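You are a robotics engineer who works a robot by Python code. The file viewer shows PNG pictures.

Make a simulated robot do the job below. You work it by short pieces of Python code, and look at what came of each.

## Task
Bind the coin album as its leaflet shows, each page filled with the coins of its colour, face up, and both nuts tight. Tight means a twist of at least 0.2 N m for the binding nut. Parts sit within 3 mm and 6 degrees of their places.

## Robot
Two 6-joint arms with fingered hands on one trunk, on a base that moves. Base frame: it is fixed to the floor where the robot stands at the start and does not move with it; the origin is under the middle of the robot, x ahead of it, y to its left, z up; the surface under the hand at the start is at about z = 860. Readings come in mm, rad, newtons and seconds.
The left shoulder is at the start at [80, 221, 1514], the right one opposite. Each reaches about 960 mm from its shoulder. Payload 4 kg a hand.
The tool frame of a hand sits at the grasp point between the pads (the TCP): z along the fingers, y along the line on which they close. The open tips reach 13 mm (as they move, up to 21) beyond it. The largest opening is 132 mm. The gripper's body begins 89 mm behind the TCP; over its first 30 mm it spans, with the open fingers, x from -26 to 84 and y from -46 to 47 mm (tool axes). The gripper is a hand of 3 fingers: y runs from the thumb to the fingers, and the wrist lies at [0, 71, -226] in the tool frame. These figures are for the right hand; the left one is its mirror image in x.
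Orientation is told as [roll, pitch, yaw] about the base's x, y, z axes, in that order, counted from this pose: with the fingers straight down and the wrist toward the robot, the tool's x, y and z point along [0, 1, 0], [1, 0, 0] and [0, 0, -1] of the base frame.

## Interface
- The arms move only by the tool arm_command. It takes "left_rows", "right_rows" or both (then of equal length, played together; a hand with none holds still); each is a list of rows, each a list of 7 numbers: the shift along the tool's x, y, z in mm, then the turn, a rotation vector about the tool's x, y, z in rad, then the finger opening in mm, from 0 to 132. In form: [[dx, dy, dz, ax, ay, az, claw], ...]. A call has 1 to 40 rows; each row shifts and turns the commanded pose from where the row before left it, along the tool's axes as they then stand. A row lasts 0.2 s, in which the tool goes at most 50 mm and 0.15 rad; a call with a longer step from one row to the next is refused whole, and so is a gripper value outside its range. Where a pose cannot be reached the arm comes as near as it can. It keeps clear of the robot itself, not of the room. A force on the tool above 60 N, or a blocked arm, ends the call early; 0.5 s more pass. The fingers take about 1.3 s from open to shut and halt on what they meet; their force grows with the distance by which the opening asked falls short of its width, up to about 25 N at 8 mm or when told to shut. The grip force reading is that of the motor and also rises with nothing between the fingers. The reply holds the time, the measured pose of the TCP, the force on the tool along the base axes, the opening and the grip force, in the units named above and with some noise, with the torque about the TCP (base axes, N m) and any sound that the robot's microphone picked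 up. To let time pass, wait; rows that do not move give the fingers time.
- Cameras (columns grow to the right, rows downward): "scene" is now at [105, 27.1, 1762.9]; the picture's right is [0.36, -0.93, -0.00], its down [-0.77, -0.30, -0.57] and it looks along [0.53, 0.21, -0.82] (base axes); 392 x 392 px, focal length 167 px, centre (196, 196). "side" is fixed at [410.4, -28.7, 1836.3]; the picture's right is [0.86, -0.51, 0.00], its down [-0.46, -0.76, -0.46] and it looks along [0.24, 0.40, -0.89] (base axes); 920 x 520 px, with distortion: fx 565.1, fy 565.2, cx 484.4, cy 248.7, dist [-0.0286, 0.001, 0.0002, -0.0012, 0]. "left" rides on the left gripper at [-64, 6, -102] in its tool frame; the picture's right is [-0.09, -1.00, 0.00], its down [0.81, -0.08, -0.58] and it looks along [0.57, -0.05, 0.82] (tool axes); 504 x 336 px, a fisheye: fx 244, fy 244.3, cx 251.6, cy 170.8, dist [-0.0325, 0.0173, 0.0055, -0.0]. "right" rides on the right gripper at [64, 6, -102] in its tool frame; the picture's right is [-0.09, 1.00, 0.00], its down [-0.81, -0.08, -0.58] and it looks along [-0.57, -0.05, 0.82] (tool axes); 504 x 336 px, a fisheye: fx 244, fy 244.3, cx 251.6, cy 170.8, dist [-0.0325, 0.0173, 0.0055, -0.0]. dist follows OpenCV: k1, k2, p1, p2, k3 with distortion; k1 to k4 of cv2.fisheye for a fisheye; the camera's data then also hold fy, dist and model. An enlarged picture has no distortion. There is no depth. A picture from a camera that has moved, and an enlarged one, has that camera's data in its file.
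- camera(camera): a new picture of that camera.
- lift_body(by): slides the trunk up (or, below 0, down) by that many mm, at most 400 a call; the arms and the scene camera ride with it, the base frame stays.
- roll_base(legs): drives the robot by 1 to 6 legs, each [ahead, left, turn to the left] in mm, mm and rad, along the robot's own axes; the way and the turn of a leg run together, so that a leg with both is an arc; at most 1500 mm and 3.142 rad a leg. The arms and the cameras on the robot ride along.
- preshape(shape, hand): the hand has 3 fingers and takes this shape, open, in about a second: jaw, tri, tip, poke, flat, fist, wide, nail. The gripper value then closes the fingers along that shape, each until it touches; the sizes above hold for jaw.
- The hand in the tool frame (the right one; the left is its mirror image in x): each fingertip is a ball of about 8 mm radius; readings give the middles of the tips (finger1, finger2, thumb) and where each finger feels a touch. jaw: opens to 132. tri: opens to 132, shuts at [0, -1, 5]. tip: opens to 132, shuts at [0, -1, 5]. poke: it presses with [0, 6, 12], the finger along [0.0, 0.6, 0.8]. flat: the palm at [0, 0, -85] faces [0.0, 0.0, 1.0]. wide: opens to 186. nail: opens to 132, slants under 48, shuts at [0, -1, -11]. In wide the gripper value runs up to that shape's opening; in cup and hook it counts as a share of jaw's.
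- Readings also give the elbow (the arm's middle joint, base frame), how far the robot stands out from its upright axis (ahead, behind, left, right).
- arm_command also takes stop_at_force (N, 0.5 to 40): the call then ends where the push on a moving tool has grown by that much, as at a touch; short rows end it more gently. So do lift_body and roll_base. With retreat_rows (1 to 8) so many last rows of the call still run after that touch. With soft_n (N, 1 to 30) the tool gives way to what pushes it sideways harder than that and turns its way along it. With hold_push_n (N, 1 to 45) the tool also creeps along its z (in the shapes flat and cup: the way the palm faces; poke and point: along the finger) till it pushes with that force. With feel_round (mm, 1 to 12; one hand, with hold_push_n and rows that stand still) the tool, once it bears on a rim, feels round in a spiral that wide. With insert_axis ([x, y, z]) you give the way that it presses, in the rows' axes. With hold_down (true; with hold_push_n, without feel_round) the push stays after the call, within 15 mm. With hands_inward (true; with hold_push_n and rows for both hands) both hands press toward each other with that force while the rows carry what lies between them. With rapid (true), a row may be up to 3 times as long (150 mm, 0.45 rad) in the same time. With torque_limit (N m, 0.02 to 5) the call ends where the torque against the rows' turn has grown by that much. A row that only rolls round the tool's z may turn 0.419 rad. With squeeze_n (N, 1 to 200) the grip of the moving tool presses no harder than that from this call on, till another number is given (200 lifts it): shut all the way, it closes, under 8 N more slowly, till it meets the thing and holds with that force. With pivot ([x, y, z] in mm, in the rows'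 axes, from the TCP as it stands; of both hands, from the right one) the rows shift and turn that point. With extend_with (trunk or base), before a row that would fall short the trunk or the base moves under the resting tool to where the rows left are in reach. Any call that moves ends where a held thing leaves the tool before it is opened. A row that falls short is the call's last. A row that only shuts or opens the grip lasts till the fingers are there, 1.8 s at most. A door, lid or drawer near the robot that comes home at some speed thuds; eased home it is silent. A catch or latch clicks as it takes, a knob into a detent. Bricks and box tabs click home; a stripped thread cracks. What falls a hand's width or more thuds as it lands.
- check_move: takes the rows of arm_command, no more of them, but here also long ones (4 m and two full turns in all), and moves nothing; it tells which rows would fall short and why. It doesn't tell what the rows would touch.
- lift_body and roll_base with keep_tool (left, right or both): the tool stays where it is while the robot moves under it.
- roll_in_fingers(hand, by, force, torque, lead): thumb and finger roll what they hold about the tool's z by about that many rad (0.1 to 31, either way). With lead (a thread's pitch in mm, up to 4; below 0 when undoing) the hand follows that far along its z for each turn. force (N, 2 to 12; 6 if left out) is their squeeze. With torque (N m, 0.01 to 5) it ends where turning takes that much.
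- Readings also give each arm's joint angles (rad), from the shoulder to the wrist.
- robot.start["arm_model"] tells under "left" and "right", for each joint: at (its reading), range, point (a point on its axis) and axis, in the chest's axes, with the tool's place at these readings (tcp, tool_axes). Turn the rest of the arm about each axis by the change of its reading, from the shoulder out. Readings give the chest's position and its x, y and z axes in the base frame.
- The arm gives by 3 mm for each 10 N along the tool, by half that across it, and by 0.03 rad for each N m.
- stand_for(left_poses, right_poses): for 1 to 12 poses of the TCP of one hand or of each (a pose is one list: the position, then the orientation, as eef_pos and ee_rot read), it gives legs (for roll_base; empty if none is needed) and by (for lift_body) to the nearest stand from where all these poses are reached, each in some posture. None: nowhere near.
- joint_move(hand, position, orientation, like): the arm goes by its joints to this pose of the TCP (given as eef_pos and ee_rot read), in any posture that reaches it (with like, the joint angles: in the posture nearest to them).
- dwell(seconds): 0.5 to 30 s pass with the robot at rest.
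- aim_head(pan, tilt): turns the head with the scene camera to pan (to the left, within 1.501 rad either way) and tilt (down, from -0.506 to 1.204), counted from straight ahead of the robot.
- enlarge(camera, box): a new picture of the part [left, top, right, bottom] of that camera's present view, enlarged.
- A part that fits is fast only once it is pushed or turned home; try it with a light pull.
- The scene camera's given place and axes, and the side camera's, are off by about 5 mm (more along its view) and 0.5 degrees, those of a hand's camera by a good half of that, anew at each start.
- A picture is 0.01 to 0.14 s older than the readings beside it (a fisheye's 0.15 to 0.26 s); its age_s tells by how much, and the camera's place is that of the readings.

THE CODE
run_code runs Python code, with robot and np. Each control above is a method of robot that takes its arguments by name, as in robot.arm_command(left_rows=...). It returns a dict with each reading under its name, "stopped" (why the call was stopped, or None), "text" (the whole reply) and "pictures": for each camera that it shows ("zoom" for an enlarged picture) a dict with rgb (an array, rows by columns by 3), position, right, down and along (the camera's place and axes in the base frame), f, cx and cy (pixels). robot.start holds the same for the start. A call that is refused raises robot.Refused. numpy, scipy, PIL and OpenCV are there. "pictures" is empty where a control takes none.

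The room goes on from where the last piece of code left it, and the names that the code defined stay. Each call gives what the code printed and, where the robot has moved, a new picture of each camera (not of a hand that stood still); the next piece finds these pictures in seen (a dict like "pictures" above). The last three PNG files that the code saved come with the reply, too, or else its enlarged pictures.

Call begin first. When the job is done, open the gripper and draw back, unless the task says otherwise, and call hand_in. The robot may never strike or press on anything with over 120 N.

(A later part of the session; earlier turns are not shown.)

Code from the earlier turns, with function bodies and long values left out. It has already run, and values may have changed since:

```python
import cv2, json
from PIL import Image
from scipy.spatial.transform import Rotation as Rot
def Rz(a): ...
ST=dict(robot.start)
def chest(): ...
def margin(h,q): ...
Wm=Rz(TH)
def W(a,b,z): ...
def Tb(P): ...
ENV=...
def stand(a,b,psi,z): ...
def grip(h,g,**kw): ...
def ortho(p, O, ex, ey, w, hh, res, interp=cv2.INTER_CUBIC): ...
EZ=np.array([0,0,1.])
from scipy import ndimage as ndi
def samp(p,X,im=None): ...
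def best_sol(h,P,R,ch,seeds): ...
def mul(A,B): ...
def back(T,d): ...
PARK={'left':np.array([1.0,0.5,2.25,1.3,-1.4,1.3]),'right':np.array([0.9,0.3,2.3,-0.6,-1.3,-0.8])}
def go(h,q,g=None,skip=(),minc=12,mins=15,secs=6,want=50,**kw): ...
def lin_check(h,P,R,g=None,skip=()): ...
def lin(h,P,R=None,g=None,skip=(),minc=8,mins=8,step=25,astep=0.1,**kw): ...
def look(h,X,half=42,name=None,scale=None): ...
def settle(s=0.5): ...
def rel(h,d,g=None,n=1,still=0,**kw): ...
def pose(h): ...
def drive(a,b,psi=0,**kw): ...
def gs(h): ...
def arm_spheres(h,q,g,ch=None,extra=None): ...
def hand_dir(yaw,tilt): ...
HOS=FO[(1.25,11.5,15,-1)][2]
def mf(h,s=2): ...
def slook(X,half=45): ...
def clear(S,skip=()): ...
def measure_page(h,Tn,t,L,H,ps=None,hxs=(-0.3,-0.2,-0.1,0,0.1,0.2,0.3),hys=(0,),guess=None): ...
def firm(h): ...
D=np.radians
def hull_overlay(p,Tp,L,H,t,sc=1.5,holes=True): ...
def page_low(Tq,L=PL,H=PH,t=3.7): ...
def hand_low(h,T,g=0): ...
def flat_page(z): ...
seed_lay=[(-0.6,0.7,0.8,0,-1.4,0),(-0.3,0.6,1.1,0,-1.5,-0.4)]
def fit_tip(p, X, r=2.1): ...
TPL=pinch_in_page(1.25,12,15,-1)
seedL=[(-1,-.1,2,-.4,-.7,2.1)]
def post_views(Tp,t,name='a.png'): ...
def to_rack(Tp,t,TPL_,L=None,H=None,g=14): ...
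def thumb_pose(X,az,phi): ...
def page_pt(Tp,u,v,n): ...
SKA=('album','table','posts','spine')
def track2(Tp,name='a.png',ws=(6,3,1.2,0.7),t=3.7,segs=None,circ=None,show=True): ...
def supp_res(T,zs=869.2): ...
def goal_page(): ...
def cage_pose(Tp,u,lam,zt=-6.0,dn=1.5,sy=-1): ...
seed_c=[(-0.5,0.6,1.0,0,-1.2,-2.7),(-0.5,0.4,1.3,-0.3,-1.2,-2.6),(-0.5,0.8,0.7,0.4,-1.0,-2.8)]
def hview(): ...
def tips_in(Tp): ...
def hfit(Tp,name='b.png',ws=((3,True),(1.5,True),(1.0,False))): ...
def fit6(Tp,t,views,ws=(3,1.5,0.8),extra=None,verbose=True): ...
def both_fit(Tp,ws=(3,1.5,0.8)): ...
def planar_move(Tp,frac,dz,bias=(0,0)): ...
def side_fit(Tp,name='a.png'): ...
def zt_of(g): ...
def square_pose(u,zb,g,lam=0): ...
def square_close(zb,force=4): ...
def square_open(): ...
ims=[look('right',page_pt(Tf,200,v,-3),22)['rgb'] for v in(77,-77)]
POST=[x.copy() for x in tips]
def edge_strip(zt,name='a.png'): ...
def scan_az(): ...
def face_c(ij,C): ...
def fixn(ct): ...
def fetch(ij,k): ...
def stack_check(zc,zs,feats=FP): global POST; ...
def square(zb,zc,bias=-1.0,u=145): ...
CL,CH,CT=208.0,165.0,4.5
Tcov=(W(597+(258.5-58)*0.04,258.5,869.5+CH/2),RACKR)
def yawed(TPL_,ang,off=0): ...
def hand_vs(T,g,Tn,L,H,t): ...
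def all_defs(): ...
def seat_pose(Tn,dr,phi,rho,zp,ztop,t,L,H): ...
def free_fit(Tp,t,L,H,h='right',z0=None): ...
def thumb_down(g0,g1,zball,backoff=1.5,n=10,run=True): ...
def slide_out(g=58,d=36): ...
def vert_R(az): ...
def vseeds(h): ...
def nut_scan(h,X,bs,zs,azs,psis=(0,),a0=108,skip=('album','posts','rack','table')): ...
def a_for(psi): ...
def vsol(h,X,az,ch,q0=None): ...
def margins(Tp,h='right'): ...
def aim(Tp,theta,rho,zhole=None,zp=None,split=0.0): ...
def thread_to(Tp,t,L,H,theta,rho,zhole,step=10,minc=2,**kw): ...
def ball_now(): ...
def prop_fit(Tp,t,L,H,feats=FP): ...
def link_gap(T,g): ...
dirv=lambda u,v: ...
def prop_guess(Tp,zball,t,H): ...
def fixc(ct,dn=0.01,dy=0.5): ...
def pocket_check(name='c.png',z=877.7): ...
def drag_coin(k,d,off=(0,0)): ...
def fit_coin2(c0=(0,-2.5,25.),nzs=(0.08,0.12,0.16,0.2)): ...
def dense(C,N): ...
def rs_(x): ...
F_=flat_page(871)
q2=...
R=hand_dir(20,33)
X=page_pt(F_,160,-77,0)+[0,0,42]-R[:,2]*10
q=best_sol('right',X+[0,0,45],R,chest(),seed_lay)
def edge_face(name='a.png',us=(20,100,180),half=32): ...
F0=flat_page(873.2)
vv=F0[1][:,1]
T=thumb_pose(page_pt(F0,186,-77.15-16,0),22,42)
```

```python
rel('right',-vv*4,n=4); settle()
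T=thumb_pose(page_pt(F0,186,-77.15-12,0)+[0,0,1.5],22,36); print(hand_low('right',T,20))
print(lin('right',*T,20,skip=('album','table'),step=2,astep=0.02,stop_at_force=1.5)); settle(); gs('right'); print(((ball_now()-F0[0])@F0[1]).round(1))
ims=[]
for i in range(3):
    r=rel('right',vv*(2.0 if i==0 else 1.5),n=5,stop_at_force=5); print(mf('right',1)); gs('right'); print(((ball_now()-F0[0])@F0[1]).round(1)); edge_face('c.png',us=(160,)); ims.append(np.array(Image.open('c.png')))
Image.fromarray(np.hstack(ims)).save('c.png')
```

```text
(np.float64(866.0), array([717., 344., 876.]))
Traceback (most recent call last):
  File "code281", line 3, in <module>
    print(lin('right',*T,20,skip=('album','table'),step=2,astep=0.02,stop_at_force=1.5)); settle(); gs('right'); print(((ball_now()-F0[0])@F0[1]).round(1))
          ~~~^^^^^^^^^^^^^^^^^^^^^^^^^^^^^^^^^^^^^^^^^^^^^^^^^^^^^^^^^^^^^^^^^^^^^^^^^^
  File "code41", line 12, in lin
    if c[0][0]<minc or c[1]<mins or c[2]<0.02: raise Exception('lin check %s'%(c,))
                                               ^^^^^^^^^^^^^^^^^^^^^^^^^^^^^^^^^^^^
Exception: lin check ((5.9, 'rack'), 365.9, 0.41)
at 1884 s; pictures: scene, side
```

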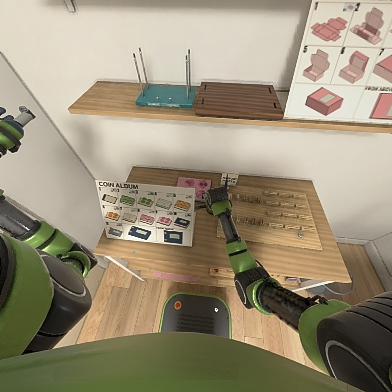

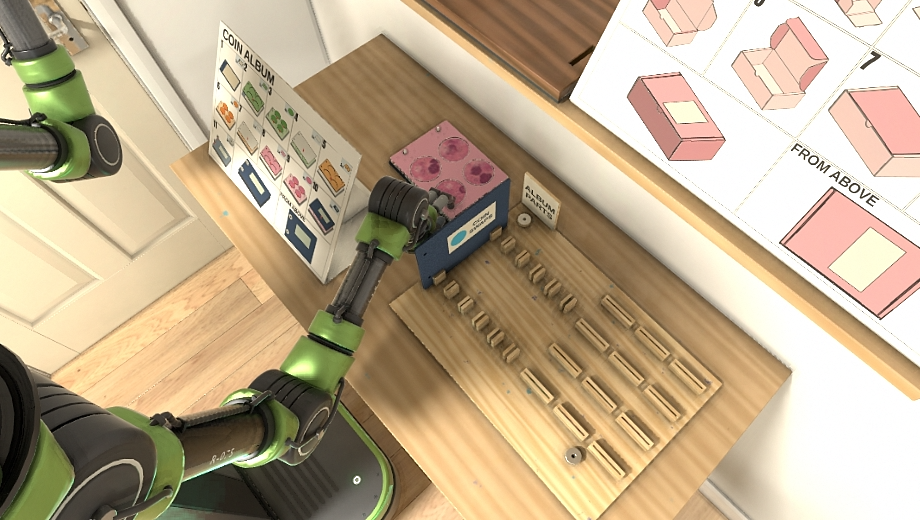

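```python
T=thumb_pose(page_pt(F0,184,-77.15-12,0)+[0,0,1.5],19.5,36); print(hand_low('right',T,20),lin_check('right',*T,20,skip=('album','table')))
print(lin('right',*T,20,skip=('album','table'),step=2,astep=0.02,stop_at_force=1.5)); settle(); gs('right'); print(((ball_now()-F0[0])@F0[1]).round(1))
ims=[]
for i in range(3):
    r=rel('right',vv*(2.0 if i==0 else 1.5),n=5,stop_at_force=5); print(mf('right',1)); gs('right'); print(((ball_now()-F0[0])@F0[1]).round(1)); edge_face('c.png',us=(160,)); ims.append(np.array(Image.open('c.png')))
Image.fromarray(np.hstack(ims)).save('c.png')
```

```text
(np.float64(866.0), array([717., 347., 876.])) ((12.1, 'rack'), 365.7, 0.41)
((12.1, 'rack'), 365.7, 0.41)
w 20.4 g 0.0 tips [[11.5, 17.7, 5.7], [-12.0, 17.9, 5.0], [0.1, -18.7, 3.7]] touch None F [0.0, 0.4, 0.3]
[184.4 -88.4   2.2]
[-1.021  0.114  0.26 ]
w 21.3 g 0.1 tips [[11.5, 17.7, 5.7], [-12.0, 17.9, 5.0], [0.5, -19.1, 4.3]] touch [None, None, [-5.3, -20.8, 15.0]] F [-1.8, -0.1, 0.2]
[183.9 -86.1   2. ]
[-1.603 -0.316 -0.48 ]
w 19.4 g 0.1 tips [[11.5, 17.7, 5.7], [-12.0, 17.9, 5.0], [-0.4, -18.6, 5.6]] touch [None, None, [-4.9, -20.4, 15.9]] F [-1.2, -0.8, -1.3]
[184.4 -82.9   1.5]
[0.058 0.028 0.86 ]
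w 20.8 g 0.0 tips [[11.5, 17.7, 5.7], [-12.0, 17.9, 5.0], [0.6, -19.5, 4.0]] touch [None, None, [-5.1, -19.7, 14.1]] F [0.4, 0.7, 1.3]
[184.5 -83.7   1.8]
at 1893 s; pictures: scene, right, side, c.png
```

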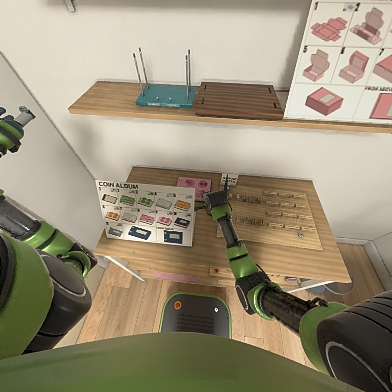

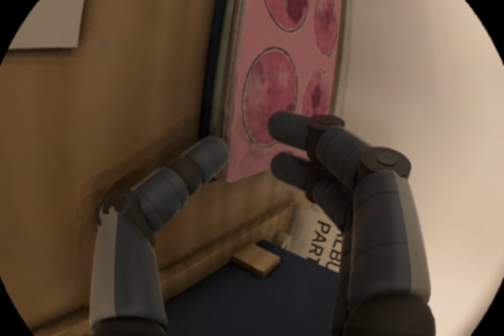

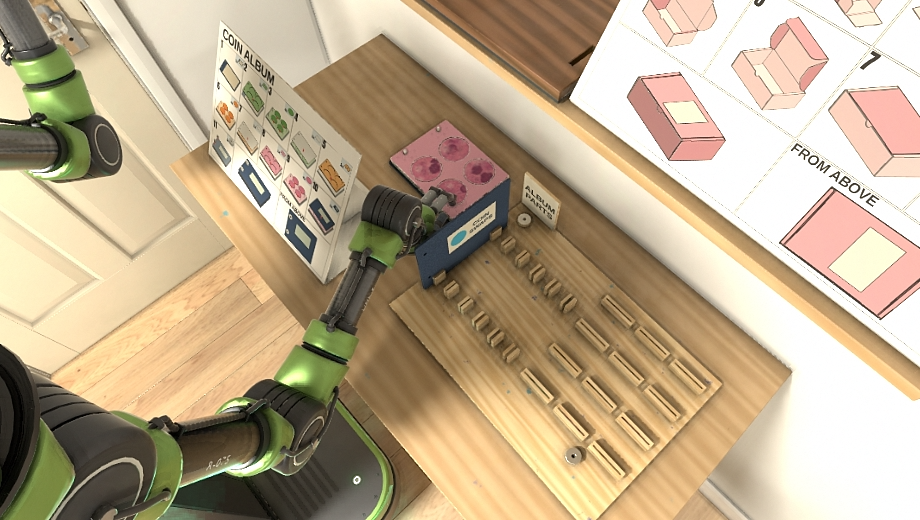

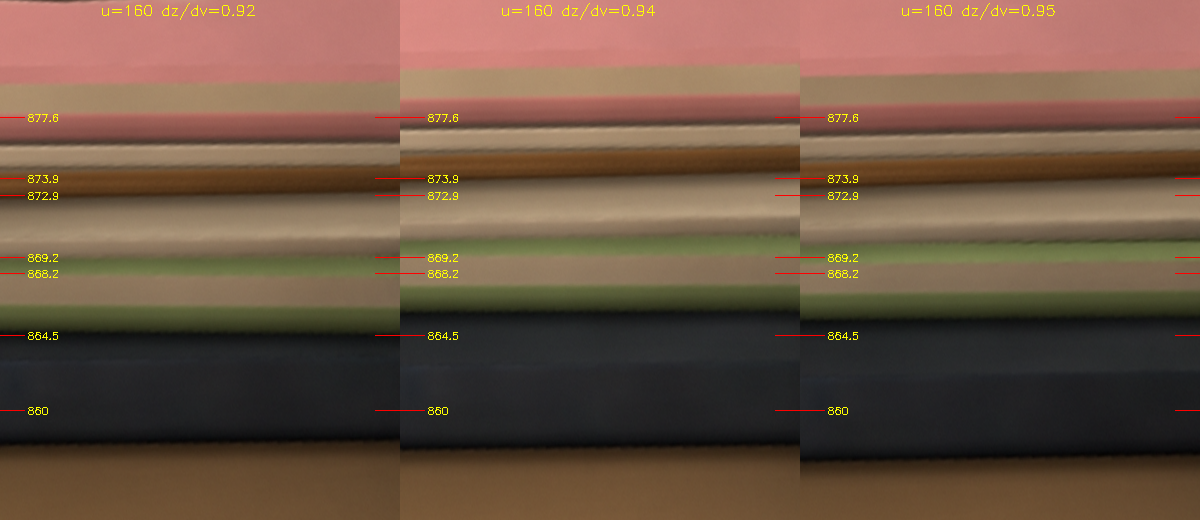

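```python
rel('right',-vv*6,n=4); rel('right',[0,0,50],n=4); settle(); print(go('right',PARK['right'],100,secs=10))
def cover_frame(b0=(515,490,460,430,400,370,345)):
    # near edge of the back cover, from the side camera
    Tf=flat_page(860); p=slook(page_pt(Tf,100,-77,0),43); us=np.arange(15,185,10.); vs=np.arange(-89,-74,0.05); o=[]
    for u in us:
        v=np.log(samp(p,np.array([[page_pt(Tf,u+du,x,0) for x in vs] for du in np.linspace(-4,4,7)])).mean(-1)+8).mean(0); g=ndi.gaussian_filter1d(v,5,order=1); o.append(vs[np.nanargmin(g[15:-15])+15])
    k=np.polyfit(us,o,1); print('edge at u=12: %.2f slope %.4f'%(np.polyval(k,12),k[0]),np.std(o-np.polyval(k,us)).round(2)); return k
k=cover_frame()
p=slook((POST[0]+POST[1])/2); print(Tb(np.array([fit_tip(p,X) for X in POST])).round(1)); post_views(flat_page(875.75),3.7)
```

```text
path clearances [16, 45, 69, 56, 42, 85]
((12.9, 'rack'), 358.4, 0.27)
edge at u=12: -80.53 slope 0.0159 0.03
[[778.4 518.2 889.4]
 [871.  516.7 889.4]]
at 1906 s; pictures: scene, right, side, a.png
```

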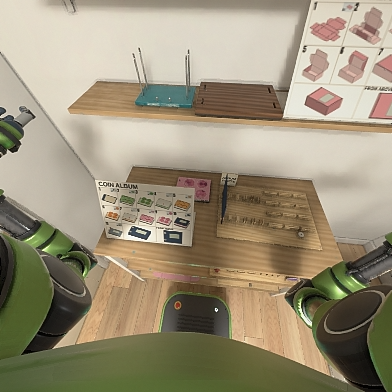

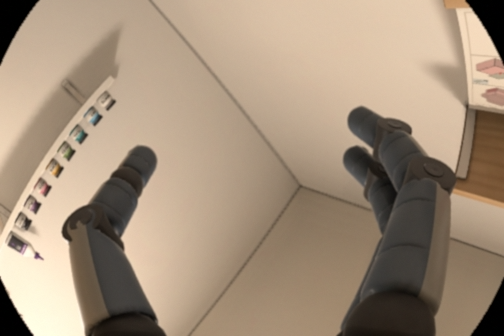

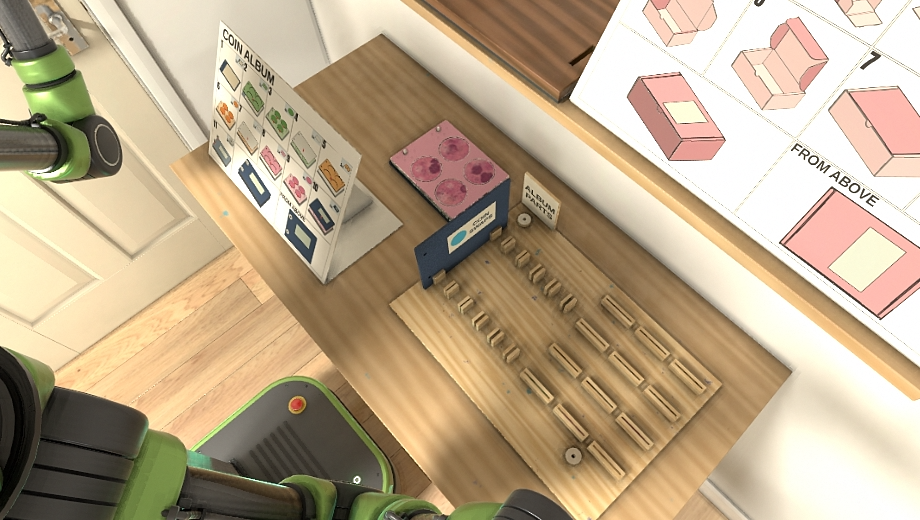

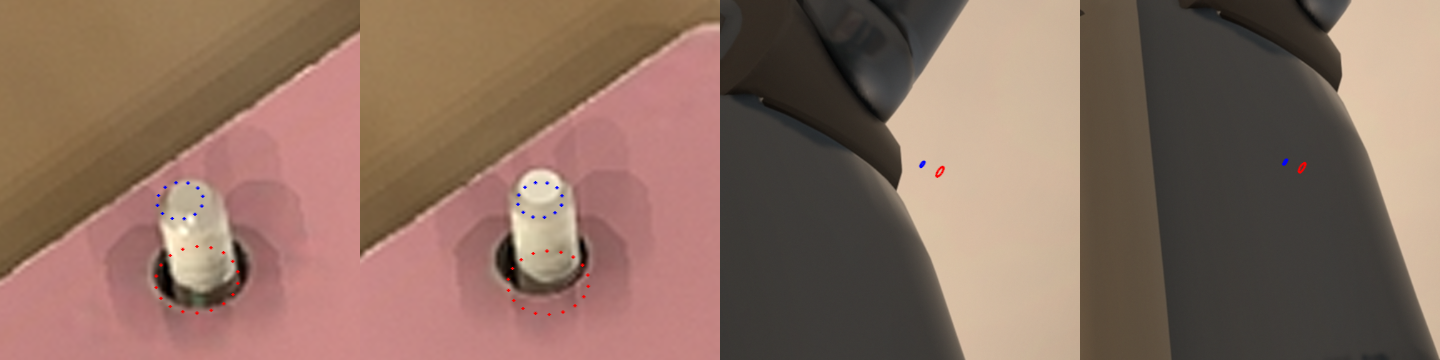

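```python
POST=[W(780.6,519.8,889.4),W(871.0,516.7,889.4)]; cover_frame()
F0=flat_page(873.4); vv=F0[1][:,1]; TH100=np.array([0,-58.6,3.5])
def hook_pose(u,v,lam,tilt,dz=0):
    R=cage_pose(F0,u,lam)[1]; R=Rot.from_rotvec(F0[1][:,0]*D(-tilt)).as_matrix()@R
    return (page_pt(F0,u,v,dz)-R@TH100,R)
for u in(150,165,180):
  for lam in(0,8):
    T=hook_pose(u,77.15+2.4+14,lam,9); q=best_sol('right',*T,chest(),seed_c)
    print(u,lam,None if q is None else (clear(arm_spheres('right',q,100),SKA),round(margin('right',q),2),q[2].round(2)),[((T[0]+T[1]@np.array(x)-F0[0])@F0[1]).round(0).tolist() for x in([12,58,5],[-12,58,5])])
```

```text
edge at u=12: -81.35 slope 0.0012 0.02
150 0 None [[162.0, -22.0, 17.0], [138.0, -22.0, 17.0]]
150 8 None [[162.0, -22.0, 15.0], [138.0, -22.0, 18.0]]
165 0 None [[177.0, -22.0, 17.0], [153.0, -22.0, 17.0]]
165 8 None [[177.0, -22.0, 15.0], [153.0, -22.0, 18.0]]
180 0 None [[192.0, -22.0, 17.0], [168.0, -22.0, 17.0]]
180 8 None [[192.0, -22.0, 15.0], [168.0, -22.0, 18.0]]
at 1906 s; pictures: 2356_zoom.png
```

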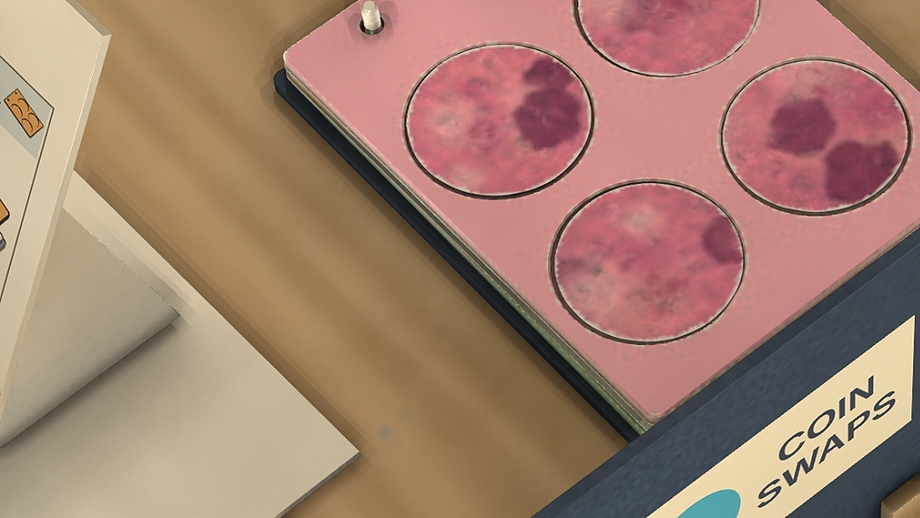

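```python
F0=flat_page(875.0); vv=F0[1][:,1]
T=thumb_pose(page_pt(F0,184,-92,0),20,36); q=best_sol('right',T[0]+[0,0,55],T[1],chest(),seed_lay); print(go('right',q,20,secs=10))
print(lin('right',T[0]+[0,0,12],T[1],20,skip=('album','table'),step=10)); settle(); print(lin('right',*T,20,skip=('album','table'),step=2,stop_at_force=1.5)); settle(); print(((ball_now()-F0[0])@F0[1]).round(1))
ims=[]
for d_ in (4.5,1.3,1.3):
    r=rel('right',vv*d_,n=max(5,int(d_*2)),stop_at_force=5); print(mf('right',1)); gs('right'); print(((ball_now()-F0[0])@F0[1]).round(1)); edge_face('c.png',us=(160,)); ims.append(np.array(Image.open('c.png')))
Image.fromarray(np.hstack(ims)).save('c.png')
```

```text
path clearances [65, 45, 62, 41, 16]
((13.2, 'rack'), 357.6, 0.27)
((11.3, 'rack'), 366.0, 0.35)
((10.9, 'rack'), 366.5, 0.45)
[184.2 -90.8  -0.6]
[-1.222 -0.045 -0.12 ]
w 17.6 g 0.1 tips [[12.3, 18.5, 5.6], [-12.1, 16.2, 4.3], [0.1, -18.3, 5.1]] touch [None, None, [-4.7, -20.6, 15.1]] F [-1.9, -1.4, 0.2]
[184.1 -85.6  -1. ]
[-1.257 -0.283 -0.55 ]
w 20.0 g 0.1 tips [[12.3, 18.5, 5.6], [-12.1, 16.2, 4.3], [0.2, -18.6, 4.1]] touch [None, None, [-5.3, -20.6, 14.8]] F [-1.8, -0.5, -0.8]
[184.7 -85.1  -0.7]
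[-2.391 -0.307  1.56 ]
w 19.0 g 0.1 tips [[12.3, 18.5, 5.6], [-12.1, 16.2, 4.3], [0.2, -18.6, 4.1]] touch [None, None, [-4.9, -20.0, 15.2]] F [-3.5, -0.1, 1.5]
[185.1 -83.9  -0.7]
at 1926 s; pictures: scene, right, side, c.png
```

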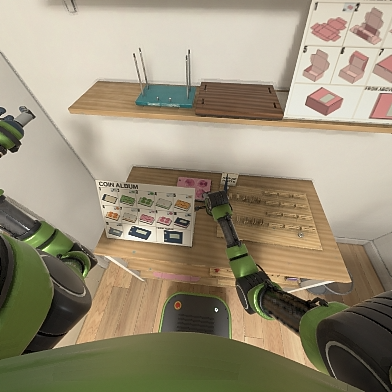

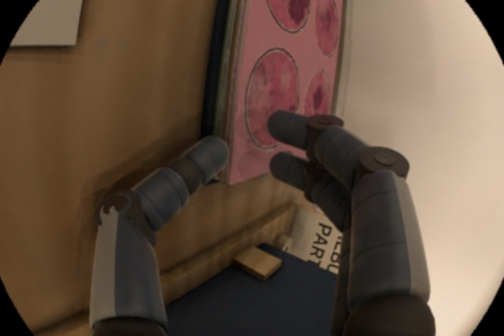

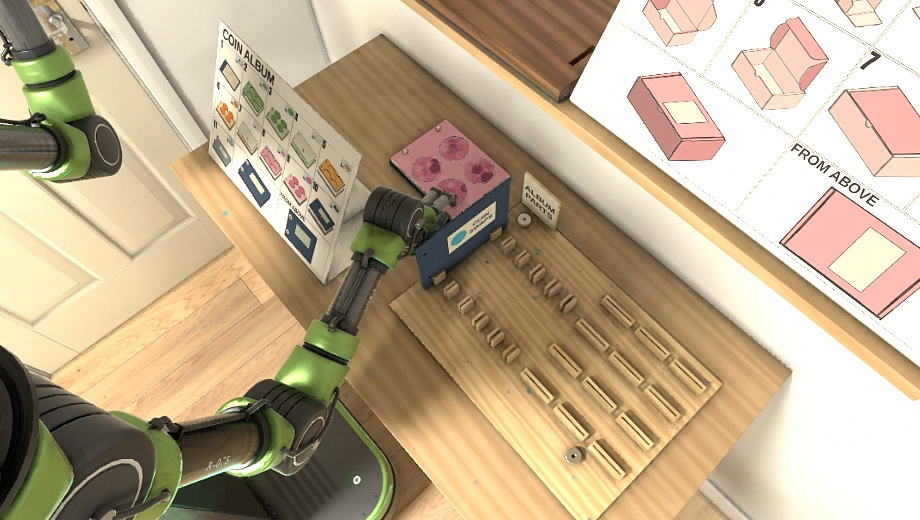

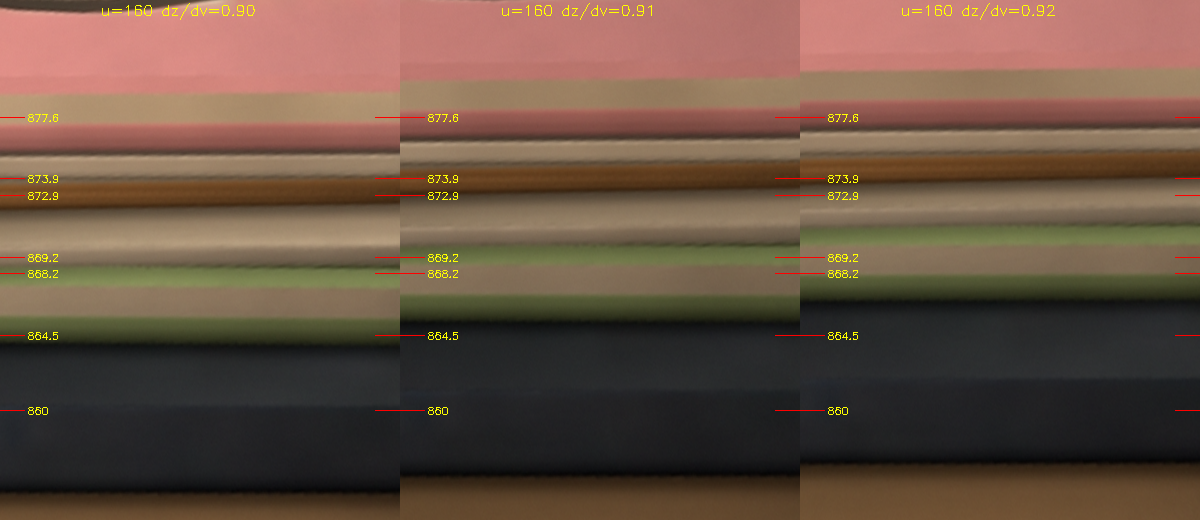

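```python
rel('right',-vv*8,n=4); rel('right',[0,0,50],n=4); settle(); print(go('right',PARK['right'],30,secs=10))
def update_posts():
    global POST
    p=slook((POST[0]+POST[1])/2); far=fit_tip(p,POST[1]); k=cover_frame(); w=POST[1]-POST[0]; w=Rz(k[0])@w
    POST=[far-w/np.linalg.norm(w)*90.3,far]; print(Tb(np.array(POST)).round(1).tolist(),'yaw',np.degrees(np.arctan2(*Tb(w)[1::-1])).round(2)); cover_frame()
update_posts()
square(872.0,875.75,bias=-0.3); update_posts()
Image.fromarray(np.vstack([edge_strip(z) for z in (864.5,869.2,873.9)])).save('a.png'); Image.fromarray(slook(W(820,430,870),56)['rgb']).resize((1380,780),Image.BICUBIC).save('b.png')
```

```text
path clearances [16, 41, 73, 45, 80]
((11.7, 'rack'), 356.6, 0.27)
edge at u=12: -81.14 slope 0.0046 0.03
[[781.0, 519.6, 889.4], [871.3, 516.9, 889.4]] yaw -1.7
edge at u=12: -81.57 slope -0.0004 0.02
path clearances [50, 62, 48, 42, 42, 25]
((23.0, 'leaflet'), 332.1, 0.26)
((22.2, 'leaflet'), 331.8, 0.41)
[[156.7, -93.4, 17.4], [133.2, -93.6, 17.3], [144.2, 95.5, 18.9]]
w 152.7 g 1.2 tips [[12.3, 83.6, -0.9], [-12.8, 83.9, -0.9], [0.2, -84.0, -1.9]] touch [[11.0, 77.0, -6.2], [-11.8, 77.3, -6.5], [0.1, -77.5, -4.7]] F [0.7, -0.4, 1.7]
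w 148.8 g 3.3 tips [[11.8, 82.3, 0.8], [-11.5, 81.5, 0.9], [-0.1, -84.2, -1.6]] touch [[10.6, 77.4, -4.7], [-12.0, 77.5, -5.1], [0.6, -77.8, -6.3]] F [-0.9, 1.1, 1.4]
[-0.046  0.113  2.25 ]
[[157.2, -81.2, -1.7], [133.9, -80.3, -1.8], [146.2, 85.3, 0.9]]
((24.0, 'leaflet'), 332.7, 0.39)
path clearances [24, 40, 48, 53, 48]
((22.0, 'leaflet'), 333.3, 0.27)
edge at u=12: -80.65 slope -0.0026 0.03
[[781.9, 519.7, 889.4], [872.2, 516.8, 889.4]] yaw -1.85
edge at u=12: -81.51 slope 0.0004 0.03
at 1978 s; pictures: scene, right, side, c.png, a.png, b.png
```

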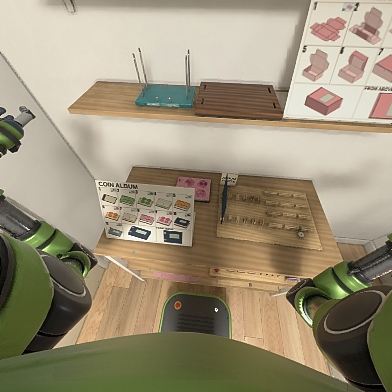

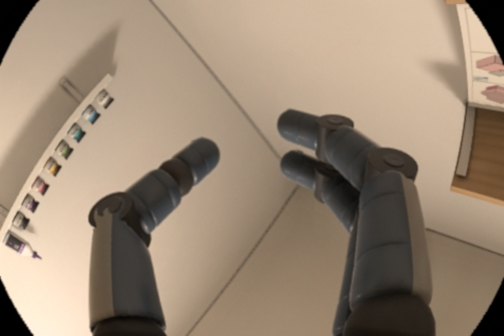

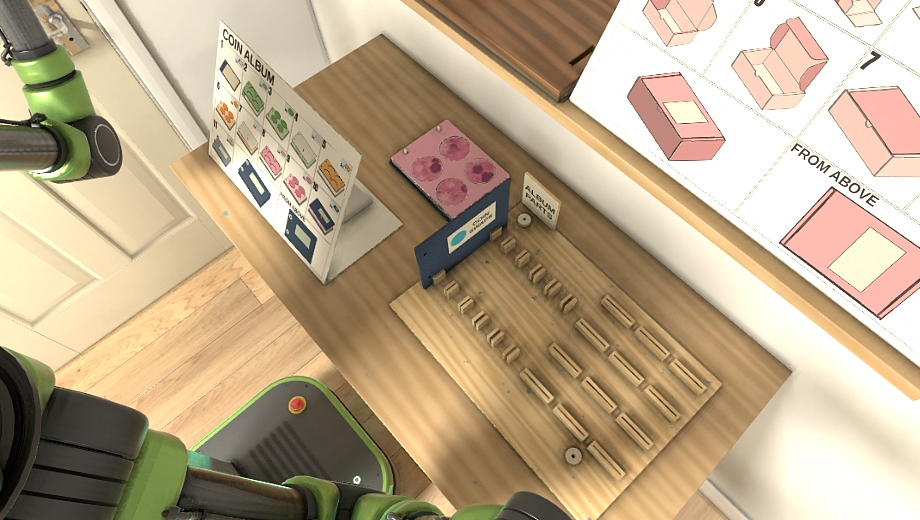

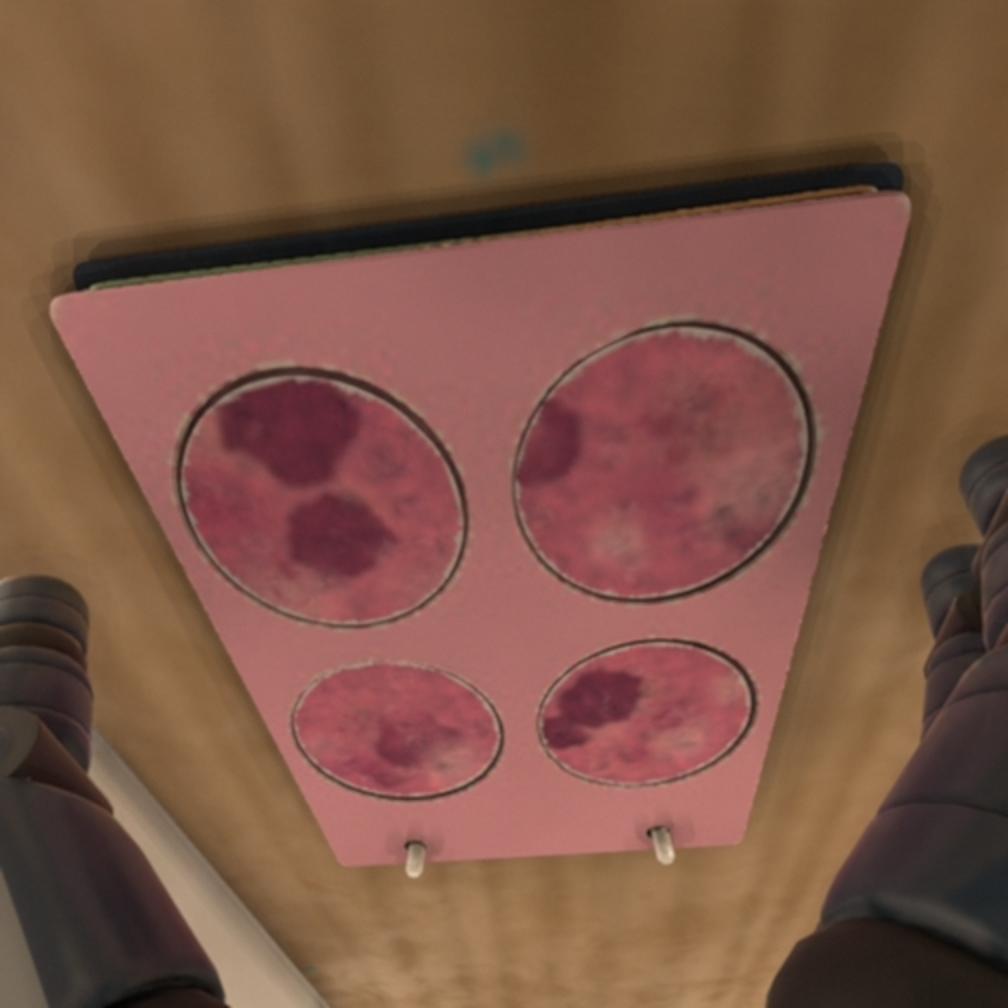

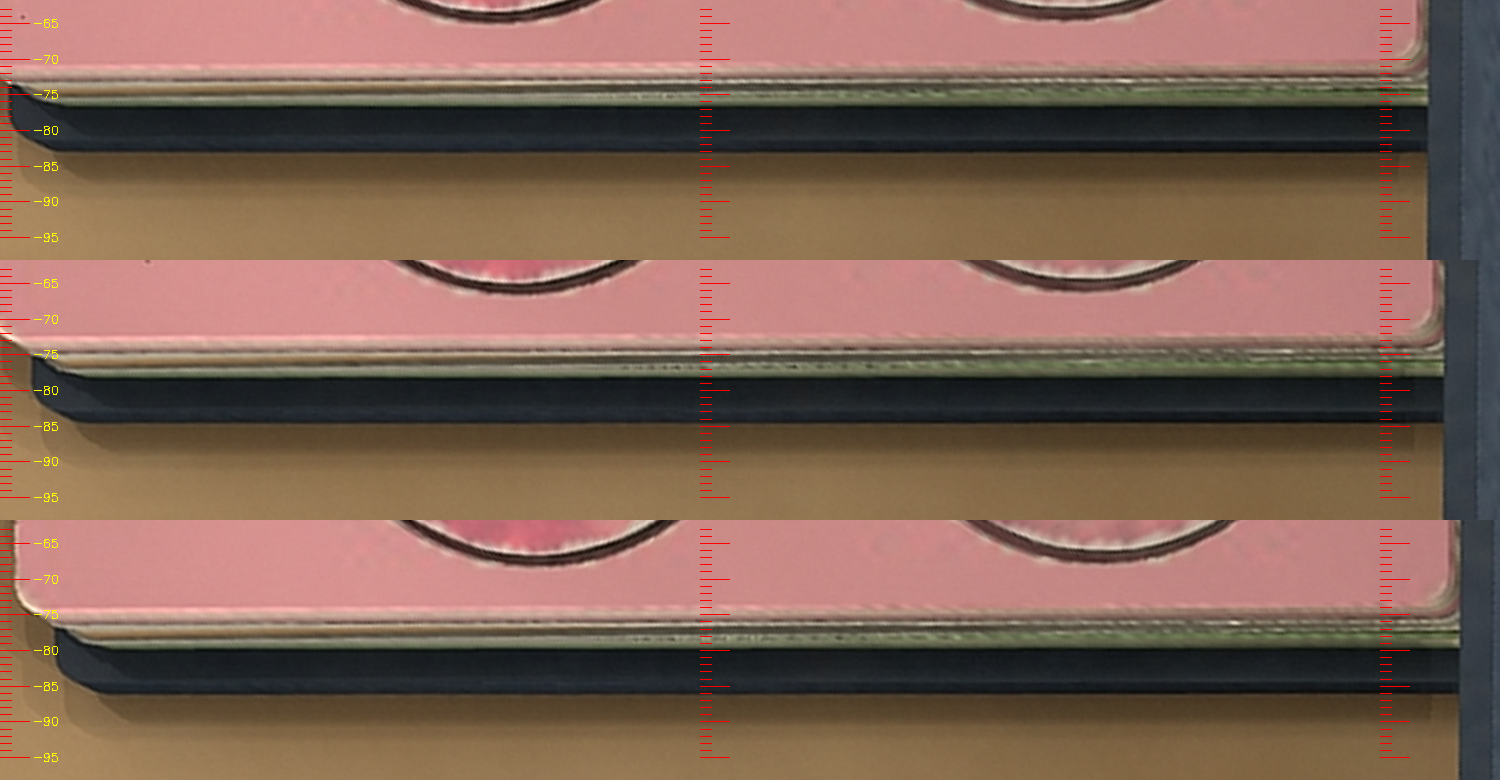

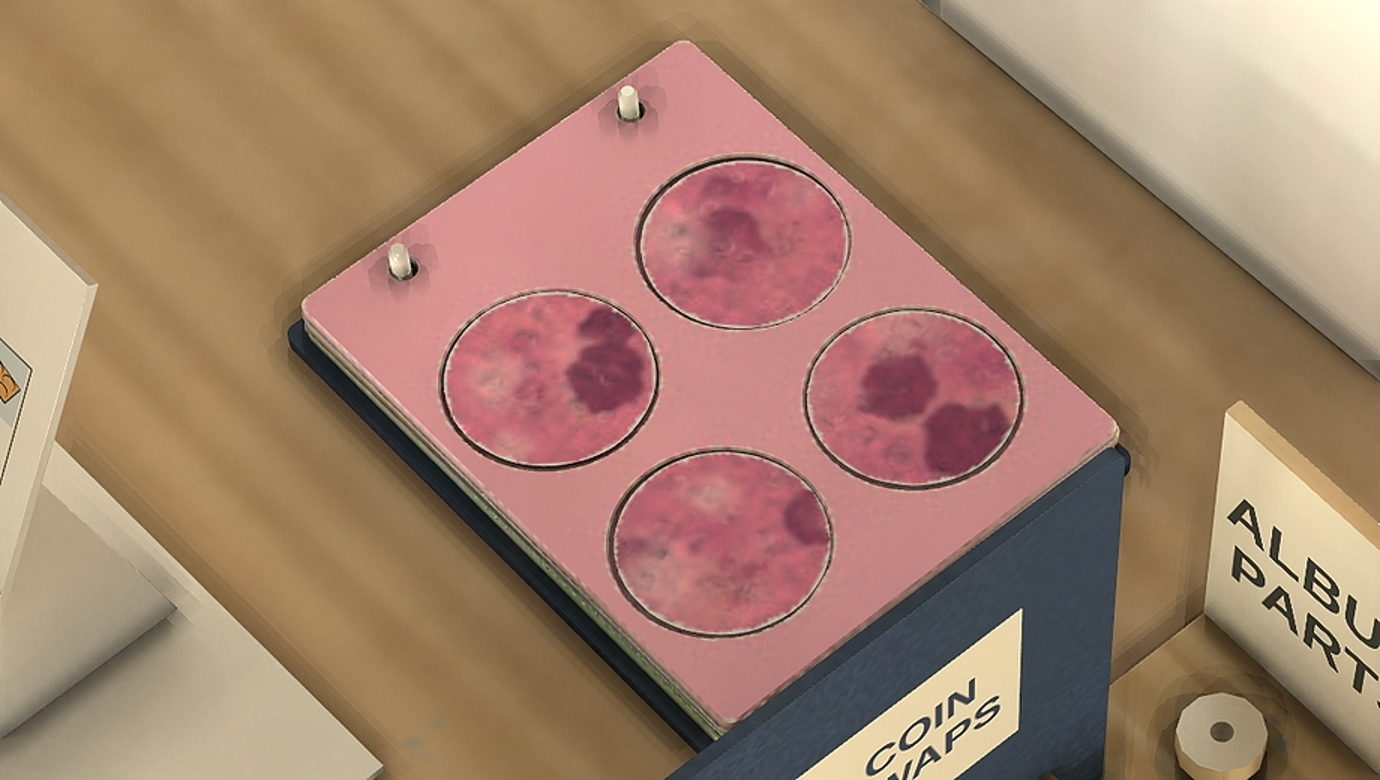

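```python
print(Tb(Tcov[0]),Tcov[1].T@Wm,CL,CH,CT)
ENV['album']=([733,320,850],[913,540,878]); ENV['posts']=([775,509,860],[879,527,891]); ENV['coins']=([610,-200,860],[850,35,900])
for uu in(15,40):
  TPLc=(TPL[0]+[uu-12,-3,0],TPL[1]); T=mul(Tcov,TPLc)
  for b_ in(210,170,130,260):
    o=[]; q=None
    for zt,dz,bk in((1321,0,60+uu),(1321,0,0),(1321,45,0),(1400,125,0),(1400,170,0)):
        ch=stand(106,b_,0,zt); P_,R_=back(T,bk); q=best_sol('left',P_+[0,0,dz],R_,ch,seedL if q is None else [q])
        o.append(None if q is None else (clear(arm_spheres('left',q,14,ch),('rack',))[0],round(margin('left',q),2)))
    print(uu,b_,o,None if q is None else q.round(2))
print(HOS[0])
```

```text
[605.02 258.5  952.  ] [[ 0.999 -0.04   0.   ]
 [ 0.     0.     1.   ]
 [-0.04  -0.999  0.   ]] 208.0 165.0 4.5
15 210 [(81.1, 0.11), (39.4, 0.29), (84.4, 0.19), (88.8, 0.18), (95.6, 0.09)] [-0.4  -0.25  2.48  0.43 -0.96  1.43]
15 170 [(81.1, 0.08), (39.4, 0.27), (84.4, 0.16), (88.8, 0.16), (95.6, 0.06)] [-0.24 -0.29  2.51  0.61 -1.02  1.29]
15 130 [(81.1, 0.07), (39.4, 0.25), (84.4, 0.15), (88.8, 0.14), (95.6, 0.05)] [-0.06 -0.31  2.52  0.78 -1.11  1.17]
15 260 [(81.1, 0.16), (39.4, 0.34), (84.4, 0.24), (88.8, 0.24), (95.6, 0.15)] [-0.58 -0.18  2.42  0.23 -0.93  1.6 ]
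40 210 [(86.8, 0.09), (39.4, 0.34), (84.4, 0.24), (87.5, 0.24), (89.8, 0.15)] [-0.37 -0.18  2.42  0.47 -0.98  1.41]
40 170 [(86.8, 0.06), (39.4, 0.32), (84.4, 0.21), (87.5, 0.21), (89.8, 0.12)] [-0.22 -0.22  2.45  0.62 -1.04  1.29]
40 130 [(86.8, 0.05), (39.4, 0.31), (84.4, 0.2), (87.5, 0.2), (89.8, 0.1)] [-0.06 -0.23  2.46  0.77 -1.12  1.18]
40 260 [(86.8, 0.15), (39.4, 0.39), (84.4, 0.29), (87.5, 0.29), (89.8, 0.2)] [-0.53 -0.12  2.36  0.28 -0.94  1.56]
(0.495, 0.49583020825874513, 49.5, np.float64(131.94851149285475), array([-0.25 ,  0.241,  1.986,  1.788, -1.442,  1.321]), array([ 0.579, -0.07 ,  1.833,  1.658, -1.366, -1.793]), (array([ 558.876,  223.363, 1211.378]), array([[ 0.634,  0.455, -0.625],
       [-0.771,  0.425, -0.473],
       [ 0.051,  0.783,  0.62 ]])))
at 1978 s; pictures: none, as the robot has not moved
```

```python
drive(106,210,0); t,L,H=CT,CL,CH; Tp=Tcov; TPLs=(TPL[0]+[0,-3,0],TPL[1]); TPLc=(TPL[0]+[28,-3,0],TPL[1])
to_rack(Tp,t,TPLs,L,H,g=20); gs('left')
p=slook(Tp[0]+Tp[1]@[L/2,0,0],62); Image.fromarray(hull_overlay(p,Tp,L,H,t)).save('b.png')
```

```text
base (array([ 106.092,  208.629, 1409.006]), np.float64(-0.00024177583511508782)) [56.3, 227.4, 0.233] None
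trunk [  59.1  228.2 1319.2] None
[-0.498 -0.5    2.421  0.435 -0.649  1.362] 0.145009026760059 (22.5, 'rack')
path clearances [57, 48, 47, 55, 44, 22]
((22.5, 'rack'), 222.5, 0.15)
((50.6, 'blocks'), 318.8, 0.18)
w 19.2 g 0.1 tips [[-11.8, 18.3, 5.5], [12.5, 17.7, 5.9], [-1.0, -19.0, 4.1]] touch None F [-0.6, -0.8, -0.2]
at 1991 s; pictures: scene, right, left, side, a.png, b.png
```

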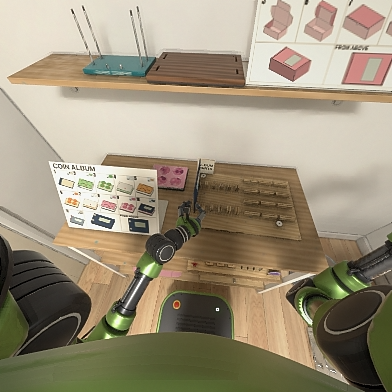

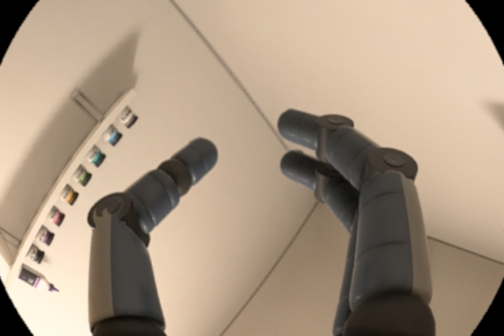

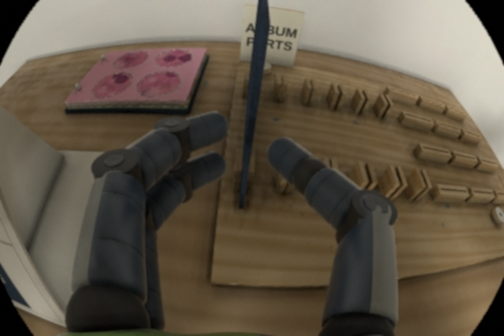

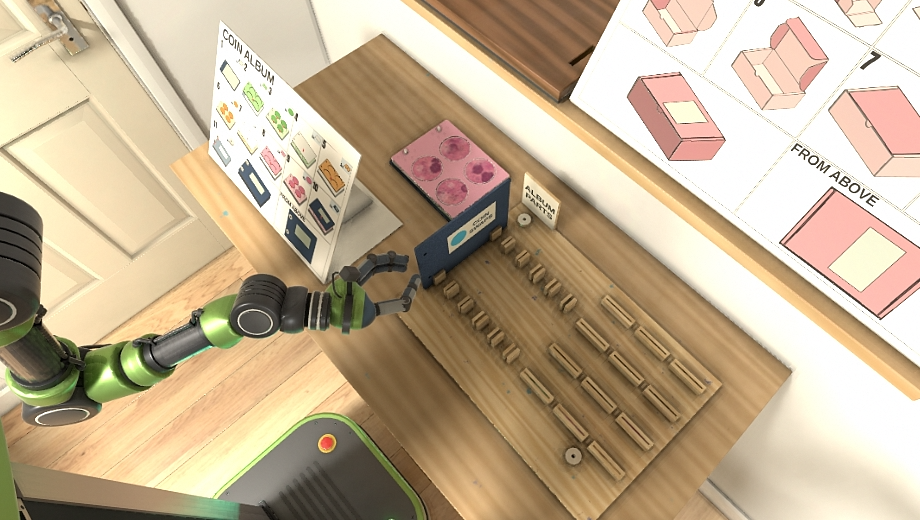

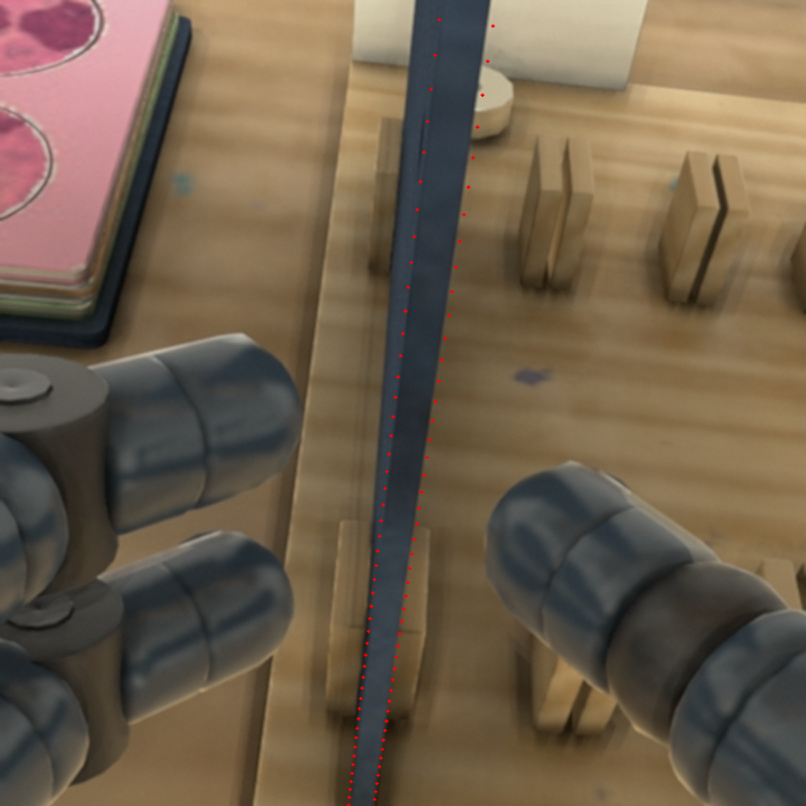

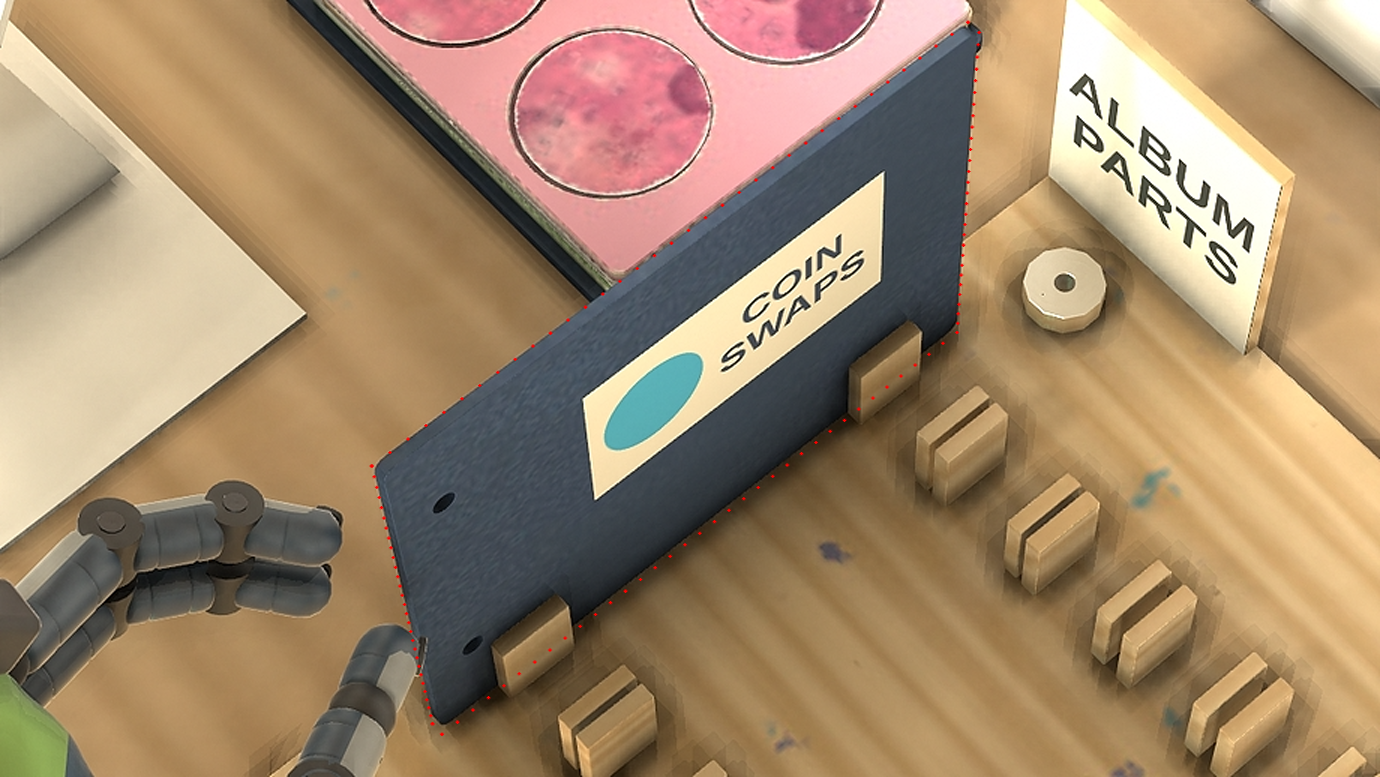

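```python
Tp=(Tcov[0]+W(0,0.2,0),Tcov[1]); T=mul(Tp,TPLc)
print(lin('left',*T,20,skip=('rack',),step=5,stop_at_force=2)); settle(); gs('left'); P,R=pose('left'); print('pinch in page',(P+R@[0,0,4.3]-Tp[0])@Tp[1]); F0_=mf('left',3)
grip('left',0); settle(); gs('left'); assert firm('left')
up=Tp[1][:,1]; r=rel('left',up*14,n=7,stop_at_force=6); assert not r['stopped']; print(F0_,mf('left',3),ST['left_wrist_torque']); gs('left')
Tp1,ps=measure_page('left',TPLc,t,L,H,hxs=(-0.03,0,0.03),hys=(0,0.03,0.06,0.1)); Image.fromarray(hull_overlay(ps[0],Tp1,L,H,t)).save('a.png'); print(page_low(Tp1,L,H,t))
```

```text
((39.4, 'blocks'), 329.6, 0.24)
w 19.2 g 0.1 tips [[-11.8, 18.3, 5.5], [12.5, 17.7, 5.9], [-1.0, -19.0, 4.1]] touch None F [0.1, -0.1, -0.6]
pinch in page [40.904  8.845 -0.782]
w 0.5 g 24.8 tips [[-12.0, 7.4, 4.9], [11.9, 6.4, 5.4], [0.4, -8.3, 3.2]] touch [[-11.5, 0.5, 4.4], [10.7, 1.0, 4.6], [-0.4, -2.7, 2.9]] F [0.2, 0.3, -0.4]
[0.024 0.015 0.04 ] [-0.017 -0.027 -1.04 ] [0.01, 0.04, 0.07]
w 1.2 g 25.1 tips [[-12.0, 7.4, 4.9], [12.2, 5.6, 5.2], [0.4, -8.3, 3.2]] touch [[-11.6, 1.1, 4.6], [11.0, 1.5, 4.7], [0.3, -3.1, 3.0]] F [0.4, 0.9, -1.3]
inliers 94 pinch in page [44.6  3.9  0. ] turn (tool xyz) [ 0.012  0.035 -0.001]
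[ 889.4 1054.3 1046.6  881.7]
at 2004 s; pictures: scene, left, side, a.png
```

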